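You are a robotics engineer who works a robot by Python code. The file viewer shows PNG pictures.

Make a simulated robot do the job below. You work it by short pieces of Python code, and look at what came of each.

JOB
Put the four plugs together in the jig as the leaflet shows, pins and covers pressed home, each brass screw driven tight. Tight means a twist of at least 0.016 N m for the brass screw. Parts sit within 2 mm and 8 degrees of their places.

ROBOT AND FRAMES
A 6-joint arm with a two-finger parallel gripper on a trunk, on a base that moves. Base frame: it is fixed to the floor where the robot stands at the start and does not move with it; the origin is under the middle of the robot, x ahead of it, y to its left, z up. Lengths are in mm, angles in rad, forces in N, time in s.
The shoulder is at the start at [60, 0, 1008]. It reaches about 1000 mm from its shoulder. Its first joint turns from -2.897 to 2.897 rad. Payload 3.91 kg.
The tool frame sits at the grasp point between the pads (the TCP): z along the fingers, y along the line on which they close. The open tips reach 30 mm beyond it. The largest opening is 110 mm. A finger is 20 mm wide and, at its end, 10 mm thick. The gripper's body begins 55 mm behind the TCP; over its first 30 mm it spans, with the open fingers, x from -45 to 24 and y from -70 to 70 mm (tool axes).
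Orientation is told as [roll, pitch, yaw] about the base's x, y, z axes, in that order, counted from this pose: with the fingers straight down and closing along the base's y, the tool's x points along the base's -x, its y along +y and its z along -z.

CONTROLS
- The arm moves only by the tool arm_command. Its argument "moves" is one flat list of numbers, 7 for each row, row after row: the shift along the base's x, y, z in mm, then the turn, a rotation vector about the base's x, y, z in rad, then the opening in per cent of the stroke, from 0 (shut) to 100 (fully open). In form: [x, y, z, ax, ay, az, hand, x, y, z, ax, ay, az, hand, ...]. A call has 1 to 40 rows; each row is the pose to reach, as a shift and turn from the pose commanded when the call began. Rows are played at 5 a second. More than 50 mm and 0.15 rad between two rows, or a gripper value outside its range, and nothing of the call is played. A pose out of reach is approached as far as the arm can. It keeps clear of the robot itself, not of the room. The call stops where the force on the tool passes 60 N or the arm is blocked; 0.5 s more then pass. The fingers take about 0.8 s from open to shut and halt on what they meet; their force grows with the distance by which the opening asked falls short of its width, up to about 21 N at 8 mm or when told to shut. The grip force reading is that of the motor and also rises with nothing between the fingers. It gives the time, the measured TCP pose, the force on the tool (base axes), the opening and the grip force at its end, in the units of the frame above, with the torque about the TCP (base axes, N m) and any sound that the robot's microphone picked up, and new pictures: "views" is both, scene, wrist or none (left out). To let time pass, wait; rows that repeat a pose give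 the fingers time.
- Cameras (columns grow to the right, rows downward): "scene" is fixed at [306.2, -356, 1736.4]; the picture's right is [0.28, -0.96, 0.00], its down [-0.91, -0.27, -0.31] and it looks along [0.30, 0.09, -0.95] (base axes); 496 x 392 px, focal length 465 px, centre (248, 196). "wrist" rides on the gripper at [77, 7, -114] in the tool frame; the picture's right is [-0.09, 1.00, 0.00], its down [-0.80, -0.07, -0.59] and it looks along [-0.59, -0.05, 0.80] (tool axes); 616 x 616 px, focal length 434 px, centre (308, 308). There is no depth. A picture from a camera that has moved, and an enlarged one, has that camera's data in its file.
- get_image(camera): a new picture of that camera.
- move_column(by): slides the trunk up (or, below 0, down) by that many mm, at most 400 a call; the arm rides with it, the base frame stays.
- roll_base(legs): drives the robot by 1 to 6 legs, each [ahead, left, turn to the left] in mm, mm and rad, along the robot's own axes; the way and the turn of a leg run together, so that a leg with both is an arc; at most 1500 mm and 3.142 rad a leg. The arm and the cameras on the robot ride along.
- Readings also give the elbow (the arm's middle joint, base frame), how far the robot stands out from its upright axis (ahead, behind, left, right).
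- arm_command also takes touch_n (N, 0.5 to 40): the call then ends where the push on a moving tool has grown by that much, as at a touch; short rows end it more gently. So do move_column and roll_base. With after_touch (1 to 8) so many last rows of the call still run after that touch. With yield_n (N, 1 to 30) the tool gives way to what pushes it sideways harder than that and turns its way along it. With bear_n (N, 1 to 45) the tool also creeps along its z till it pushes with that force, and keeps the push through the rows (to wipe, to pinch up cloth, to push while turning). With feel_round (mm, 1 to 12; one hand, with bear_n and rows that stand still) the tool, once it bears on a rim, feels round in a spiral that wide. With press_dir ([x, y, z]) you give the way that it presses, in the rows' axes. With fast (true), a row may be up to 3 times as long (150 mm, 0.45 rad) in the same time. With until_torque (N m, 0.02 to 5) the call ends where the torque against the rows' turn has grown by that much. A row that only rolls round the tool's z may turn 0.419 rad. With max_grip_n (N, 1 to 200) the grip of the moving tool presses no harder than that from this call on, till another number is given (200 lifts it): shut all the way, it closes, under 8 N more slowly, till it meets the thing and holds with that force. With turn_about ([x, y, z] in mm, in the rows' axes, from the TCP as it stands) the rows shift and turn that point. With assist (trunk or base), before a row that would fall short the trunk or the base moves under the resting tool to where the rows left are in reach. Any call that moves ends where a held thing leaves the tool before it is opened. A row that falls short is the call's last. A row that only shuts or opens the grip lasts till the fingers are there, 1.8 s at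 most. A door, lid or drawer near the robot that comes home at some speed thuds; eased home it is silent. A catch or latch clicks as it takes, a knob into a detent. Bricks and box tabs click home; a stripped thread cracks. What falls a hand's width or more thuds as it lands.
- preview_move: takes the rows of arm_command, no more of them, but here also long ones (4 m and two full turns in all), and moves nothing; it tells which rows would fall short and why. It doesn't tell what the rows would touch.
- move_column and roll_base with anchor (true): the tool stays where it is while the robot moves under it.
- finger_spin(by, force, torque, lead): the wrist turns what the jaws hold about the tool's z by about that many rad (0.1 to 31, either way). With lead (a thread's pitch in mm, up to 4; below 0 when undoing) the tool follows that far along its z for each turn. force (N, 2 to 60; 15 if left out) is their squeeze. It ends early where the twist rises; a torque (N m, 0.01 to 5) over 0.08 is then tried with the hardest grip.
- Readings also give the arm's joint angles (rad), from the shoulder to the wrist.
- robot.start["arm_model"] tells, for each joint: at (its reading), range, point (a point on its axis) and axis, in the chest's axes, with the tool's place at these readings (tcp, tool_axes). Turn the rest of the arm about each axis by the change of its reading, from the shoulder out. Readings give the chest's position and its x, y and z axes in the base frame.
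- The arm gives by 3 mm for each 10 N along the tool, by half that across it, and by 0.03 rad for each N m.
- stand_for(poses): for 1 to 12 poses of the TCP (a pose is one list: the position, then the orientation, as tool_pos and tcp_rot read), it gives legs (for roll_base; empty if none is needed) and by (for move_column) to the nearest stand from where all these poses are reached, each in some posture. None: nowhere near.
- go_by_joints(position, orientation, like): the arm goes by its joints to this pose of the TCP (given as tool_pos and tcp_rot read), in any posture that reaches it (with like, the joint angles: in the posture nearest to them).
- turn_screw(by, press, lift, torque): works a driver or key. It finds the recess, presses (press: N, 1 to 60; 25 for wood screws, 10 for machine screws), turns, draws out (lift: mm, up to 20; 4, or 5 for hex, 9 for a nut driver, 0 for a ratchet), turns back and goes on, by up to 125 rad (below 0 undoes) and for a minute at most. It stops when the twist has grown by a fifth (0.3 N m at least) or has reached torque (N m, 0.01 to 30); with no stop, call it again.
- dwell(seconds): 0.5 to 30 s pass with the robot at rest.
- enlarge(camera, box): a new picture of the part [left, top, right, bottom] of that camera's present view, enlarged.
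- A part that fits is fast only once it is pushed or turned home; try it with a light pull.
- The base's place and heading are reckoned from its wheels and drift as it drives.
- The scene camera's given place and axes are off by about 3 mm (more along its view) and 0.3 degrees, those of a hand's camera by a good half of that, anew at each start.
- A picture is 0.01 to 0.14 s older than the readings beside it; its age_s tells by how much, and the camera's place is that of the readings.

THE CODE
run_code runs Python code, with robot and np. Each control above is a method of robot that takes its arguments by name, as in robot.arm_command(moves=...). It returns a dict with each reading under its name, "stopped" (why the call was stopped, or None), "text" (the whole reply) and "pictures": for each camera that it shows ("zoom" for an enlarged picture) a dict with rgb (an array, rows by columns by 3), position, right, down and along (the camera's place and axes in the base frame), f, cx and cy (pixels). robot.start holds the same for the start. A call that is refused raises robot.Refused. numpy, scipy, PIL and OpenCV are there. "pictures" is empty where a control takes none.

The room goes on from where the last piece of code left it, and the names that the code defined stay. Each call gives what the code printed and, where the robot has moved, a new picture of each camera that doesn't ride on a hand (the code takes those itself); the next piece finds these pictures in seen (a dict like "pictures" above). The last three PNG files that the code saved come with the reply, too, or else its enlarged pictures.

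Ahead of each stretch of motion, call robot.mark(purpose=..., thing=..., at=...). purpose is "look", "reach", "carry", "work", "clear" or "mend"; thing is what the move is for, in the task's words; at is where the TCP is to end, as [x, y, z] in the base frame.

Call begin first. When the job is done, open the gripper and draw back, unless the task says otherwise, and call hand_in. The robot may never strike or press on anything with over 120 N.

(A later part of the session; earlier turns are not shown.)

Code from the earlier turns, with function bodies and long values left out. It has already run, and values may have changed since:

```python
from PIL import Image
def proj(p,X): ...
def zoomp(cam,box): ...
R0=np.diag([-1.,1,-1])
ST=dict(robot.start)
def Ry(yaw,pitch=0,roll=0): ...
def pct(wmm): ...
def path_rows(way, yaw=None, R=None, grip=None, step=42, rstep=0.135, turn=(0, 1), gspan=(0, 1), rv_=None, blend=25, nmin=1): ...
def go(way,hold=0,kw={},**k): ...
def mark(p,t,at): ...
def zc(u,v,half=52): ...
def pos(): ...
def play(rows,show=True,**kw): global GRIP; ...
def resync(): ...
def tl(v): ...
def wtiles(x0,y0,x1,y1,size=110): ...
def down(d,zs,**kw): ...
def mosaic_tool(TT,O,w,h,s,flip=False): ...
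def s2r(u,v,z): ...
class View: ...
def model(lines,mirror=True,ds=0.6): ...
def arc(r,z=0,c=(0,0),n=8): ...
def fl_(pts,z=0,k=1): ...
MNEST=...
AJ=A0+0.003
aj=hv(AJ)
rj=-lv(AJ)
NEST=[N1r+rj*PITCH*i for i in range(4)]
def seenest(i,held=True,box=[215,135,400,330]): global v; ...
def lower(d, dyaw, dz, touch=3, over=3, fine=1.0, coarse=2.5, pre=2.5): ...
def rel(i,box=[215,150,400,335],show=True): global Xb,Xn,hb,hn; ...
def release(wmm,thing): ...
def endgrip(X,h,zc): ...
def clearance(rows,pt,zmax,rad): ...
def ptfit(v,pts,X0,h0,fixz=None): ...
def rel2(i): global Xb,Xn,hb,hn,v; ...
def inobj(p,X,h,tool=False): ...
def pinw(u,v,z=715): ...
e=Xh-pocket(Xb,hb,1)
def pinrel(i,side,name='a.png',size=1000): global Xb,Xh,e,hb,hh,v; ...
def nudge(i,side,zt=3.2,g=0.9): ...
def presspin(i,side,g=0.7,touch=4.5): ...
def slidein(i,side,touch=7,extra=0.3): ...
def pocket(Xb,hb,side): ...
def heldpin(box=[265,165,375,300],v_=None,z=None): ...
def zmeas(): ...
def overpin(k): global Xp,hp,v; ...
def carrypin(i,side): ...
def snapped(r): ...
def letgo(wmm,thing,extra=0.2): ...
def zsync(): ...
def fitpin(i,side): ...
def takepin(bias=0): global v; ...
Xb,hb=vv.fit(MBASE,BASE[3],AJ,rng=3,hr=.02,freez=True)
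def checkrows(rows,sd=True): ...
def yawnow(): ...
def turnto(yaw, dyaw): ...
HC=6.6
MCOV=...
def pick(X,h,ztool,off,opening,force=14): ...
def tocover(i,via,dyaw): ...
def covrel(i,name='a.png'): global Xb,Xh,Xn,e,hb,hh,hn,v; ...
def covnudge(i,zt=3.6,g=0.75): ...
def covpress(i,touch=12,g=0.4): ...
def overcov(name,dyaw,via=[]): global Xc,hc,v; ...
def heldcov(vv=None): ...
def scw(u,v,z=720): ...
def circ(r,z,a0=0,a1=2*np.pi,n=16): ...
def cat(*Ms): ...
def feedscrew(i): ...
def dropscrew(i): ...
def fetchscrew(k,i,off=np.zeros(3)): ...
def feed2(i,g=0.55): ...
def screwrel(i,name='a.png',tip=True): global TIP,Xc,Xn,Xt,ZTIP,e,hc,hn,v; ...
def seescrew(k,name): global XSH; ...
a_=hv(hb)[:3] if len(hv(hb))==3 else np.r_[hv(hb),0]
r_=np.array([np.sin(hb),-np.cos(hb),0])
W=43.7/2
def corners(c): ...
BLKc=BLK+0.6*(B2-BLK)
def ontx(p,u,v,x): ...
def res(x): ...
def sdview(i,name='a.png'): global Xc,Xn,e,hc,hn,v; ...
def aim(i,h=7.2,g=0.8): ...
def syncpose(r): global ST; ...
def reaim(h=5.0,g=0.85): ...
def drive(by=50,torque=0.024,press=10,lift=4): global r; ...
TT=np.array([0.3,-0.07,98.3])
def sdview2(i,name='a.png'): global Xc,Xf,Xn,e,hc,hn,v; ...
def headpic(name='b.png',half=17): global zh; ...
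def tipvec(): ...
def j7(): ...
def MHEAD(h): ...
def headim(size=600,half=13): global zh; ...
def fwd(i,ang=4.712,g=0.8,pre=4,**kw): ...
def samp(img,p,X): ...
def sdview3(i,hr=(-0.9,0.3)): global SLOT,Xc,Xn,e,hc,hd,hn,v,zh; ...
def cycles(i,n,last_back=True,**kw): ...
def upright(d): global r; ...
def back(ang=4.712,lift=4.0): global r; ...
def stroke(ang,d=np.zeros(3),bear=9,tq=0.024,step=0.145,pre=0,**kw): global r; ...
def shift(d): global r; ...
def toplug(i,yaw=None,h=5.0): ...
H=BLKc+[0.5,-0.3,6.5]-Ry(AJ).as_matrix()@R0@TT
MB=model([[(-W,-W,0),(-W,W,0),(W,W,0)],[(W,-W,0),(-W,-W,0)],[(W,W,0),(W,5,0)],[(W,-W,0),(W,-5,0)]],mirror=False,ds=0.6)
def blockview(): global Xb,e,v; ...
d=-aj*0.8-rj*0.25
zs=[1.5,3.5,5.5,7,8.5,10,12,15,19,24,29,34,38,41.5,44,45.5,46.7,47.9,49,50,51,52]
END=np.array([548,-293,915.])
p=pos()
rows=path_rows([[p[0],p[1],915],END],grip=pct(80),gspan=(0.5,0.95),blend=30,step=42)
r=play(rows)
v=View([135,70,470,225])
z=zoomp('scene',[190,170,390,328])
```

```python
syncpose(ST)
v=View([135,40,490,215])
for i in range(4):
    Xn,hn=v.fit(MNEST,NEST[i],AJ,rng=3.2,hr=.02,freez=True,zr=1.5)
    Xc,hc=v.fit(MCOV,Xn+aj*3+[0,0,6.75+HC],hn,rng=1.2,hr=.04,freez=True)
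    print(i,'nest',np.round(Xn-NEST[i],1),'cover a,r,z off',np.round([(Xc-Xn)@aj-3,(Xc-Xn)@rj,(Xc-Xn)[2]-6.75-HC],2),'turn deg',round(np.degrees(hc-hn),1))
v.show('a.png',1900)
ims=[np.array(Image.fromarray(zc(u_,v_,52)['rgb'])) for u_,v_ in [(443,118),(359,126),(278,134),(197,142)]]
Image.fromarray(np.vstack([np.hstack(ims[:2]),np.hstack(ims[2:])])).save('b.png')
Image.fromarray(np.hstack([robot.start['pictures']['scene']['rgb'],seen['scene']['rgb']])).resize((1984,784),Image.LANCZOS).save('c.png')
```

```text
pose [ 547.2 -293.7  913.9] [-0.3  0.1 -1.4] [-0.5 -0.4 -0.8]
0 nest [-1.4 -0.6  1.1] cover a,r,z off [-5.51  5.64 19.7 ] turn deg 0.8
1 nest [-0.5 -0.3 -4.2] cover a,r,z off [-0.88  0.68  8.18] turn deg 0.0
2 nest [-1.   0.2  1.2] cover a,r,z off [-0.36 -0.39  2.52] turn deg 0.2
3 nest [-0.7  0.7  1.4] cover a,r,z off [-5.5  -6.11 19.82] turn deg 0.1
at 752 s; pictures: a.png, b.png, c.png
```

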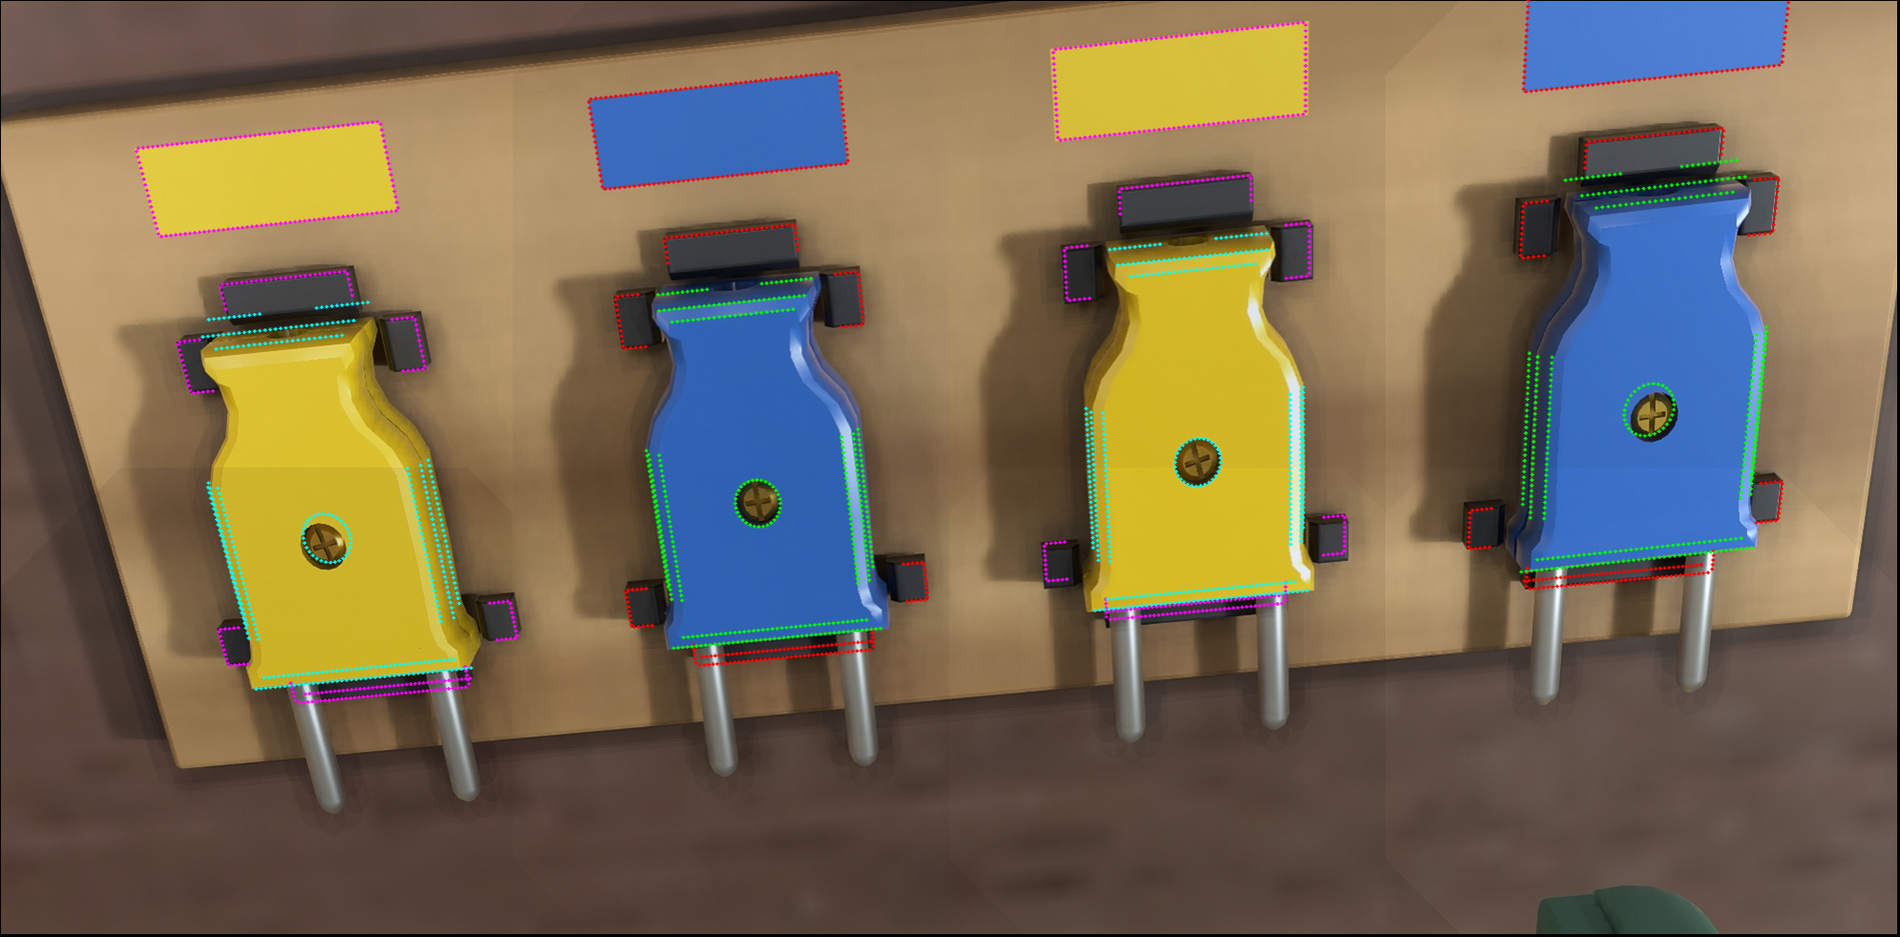

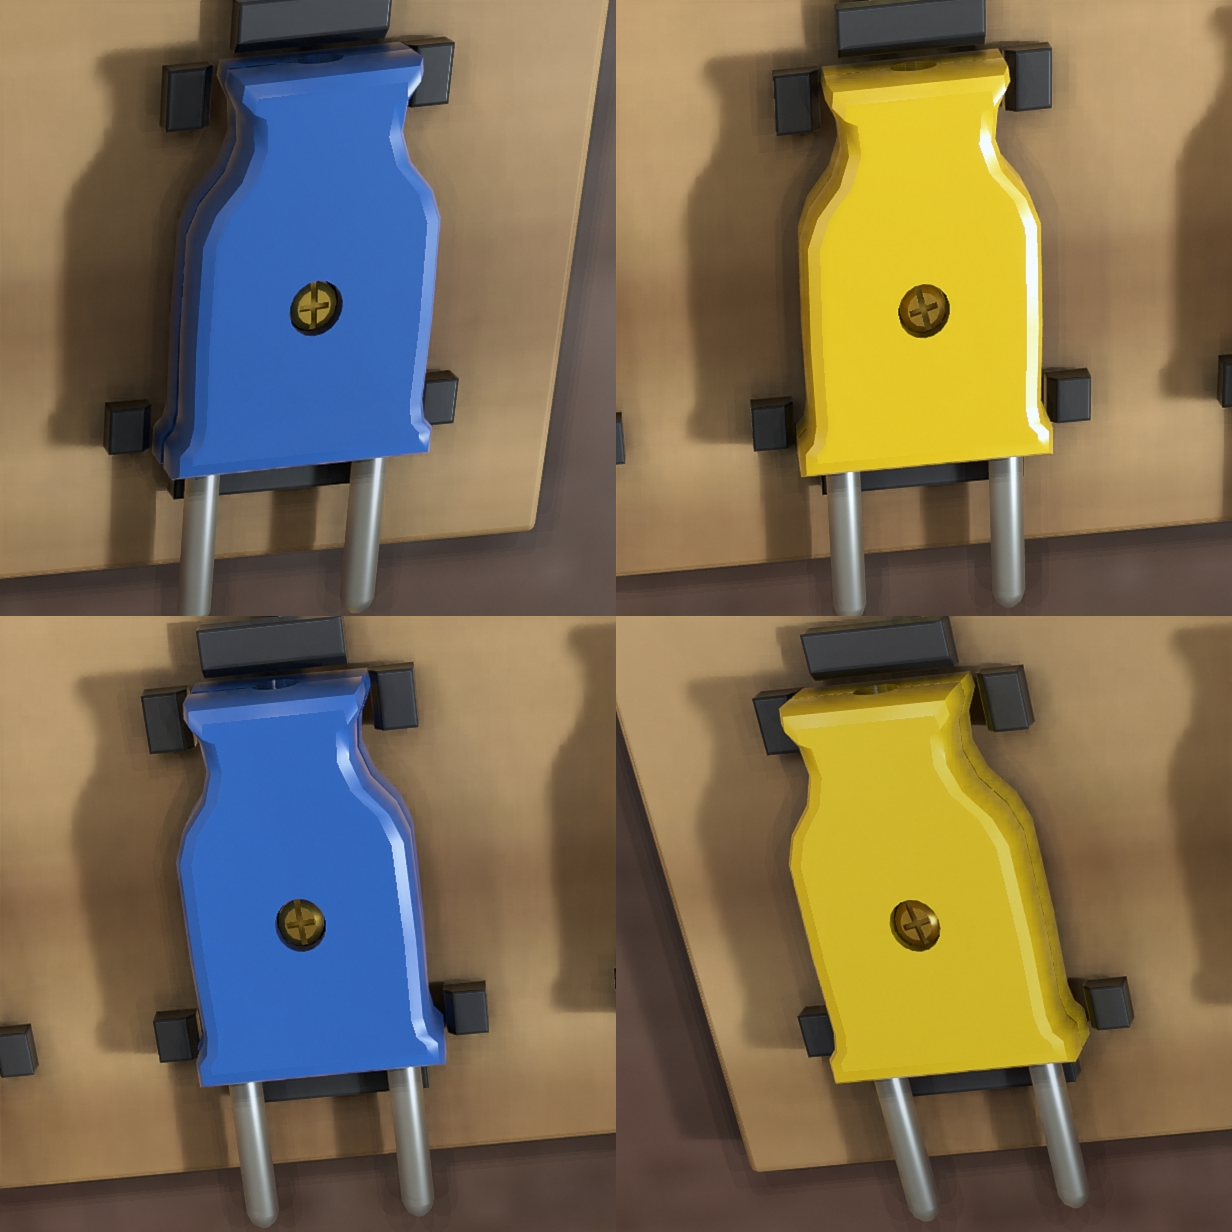

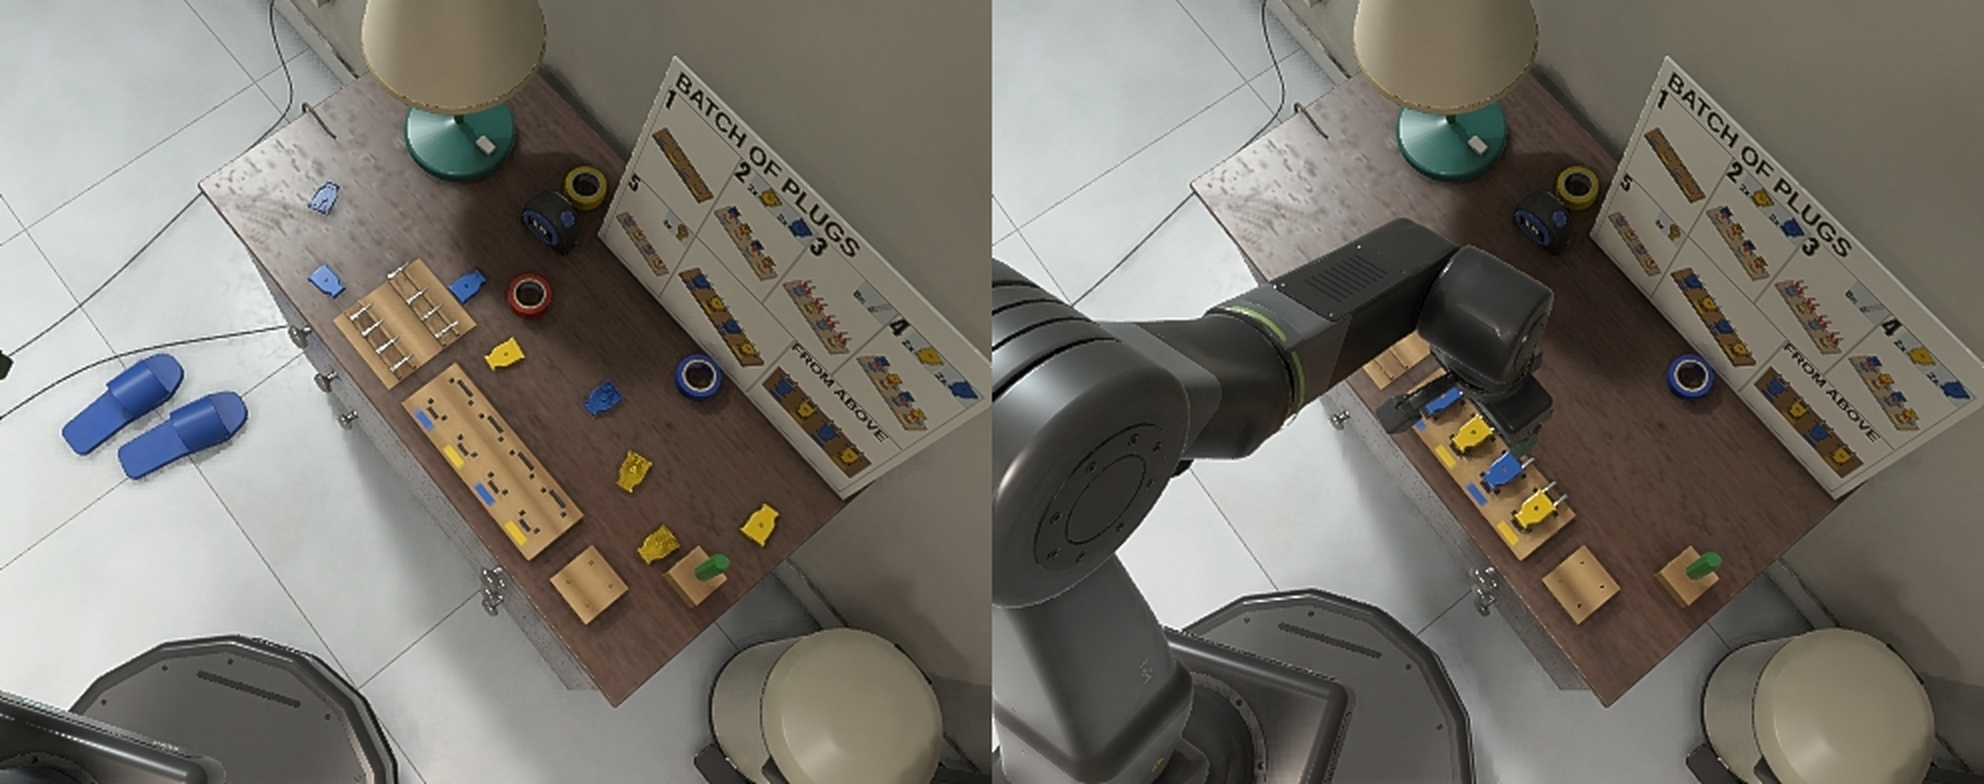

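```python
v.marks=[]
MHf=model([circ(2.74,0,n=32)],mirror=False,ds=0.25)
for i in range(4):
    Xn,hn=v.fit(MNEST,NEST[i]+[0,0,1.2],AJ,rng=2.4,hr=.02)
    Xc,_=v.fit(MHf,Xn+aj*3+[0,0,6.75+HC],hn,rng=1.6,hr=0,freeh=False)
    print(i,'hole off its place a,r',np.round([(Xc-Xn)@aj-3,(Xc-Xn)@rj],2))
v.show('a.png',1500)
```

```text
0 hole off its place a,r [ 0.17 -0.13]
1 hole off its place a,r [0.36 0.11]
2 hole off its place a,r [ 0.17 -0.19]
3 hole off its place a,r [0.3  0.09]
at 752 s; pictures: a.png
```

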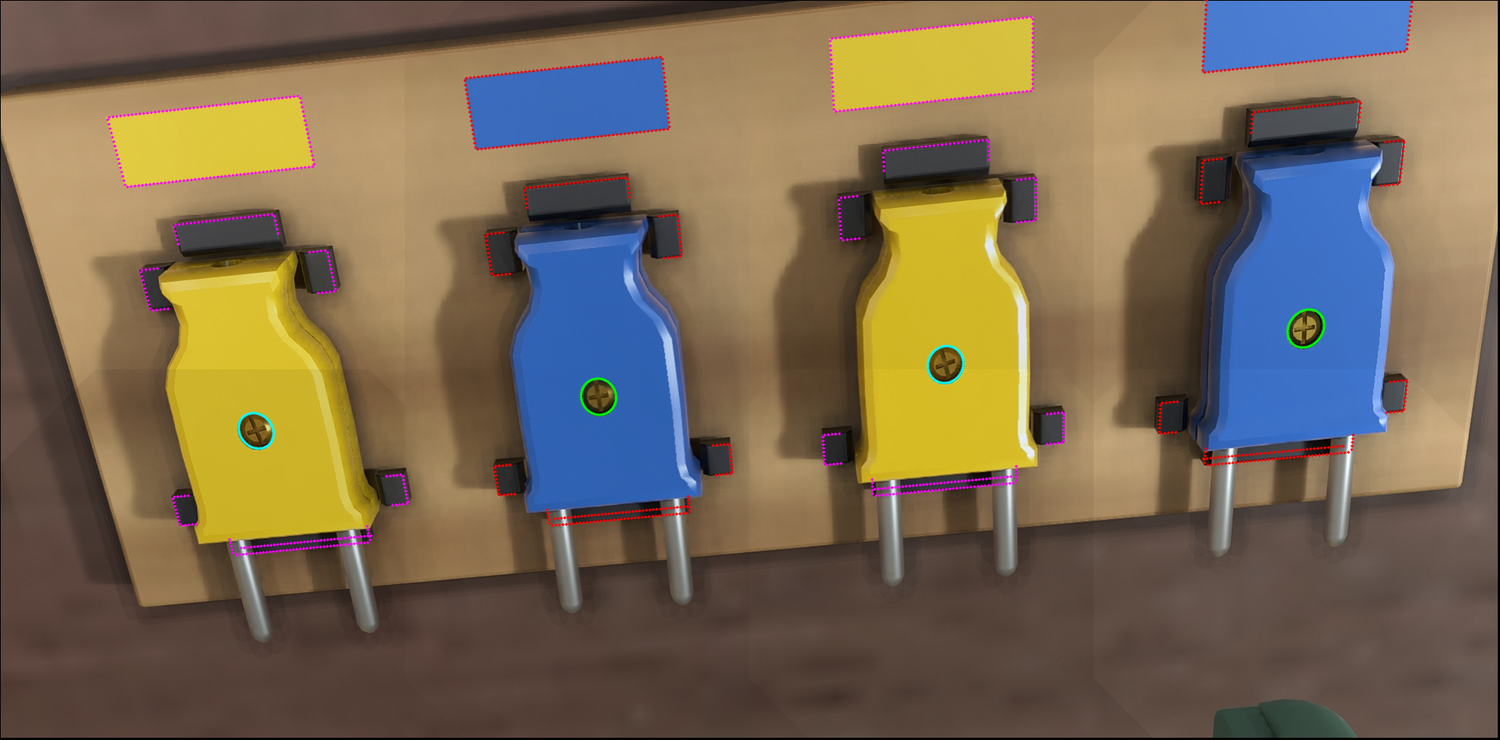

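Request:
hand_in()

```text
Handed in.
```

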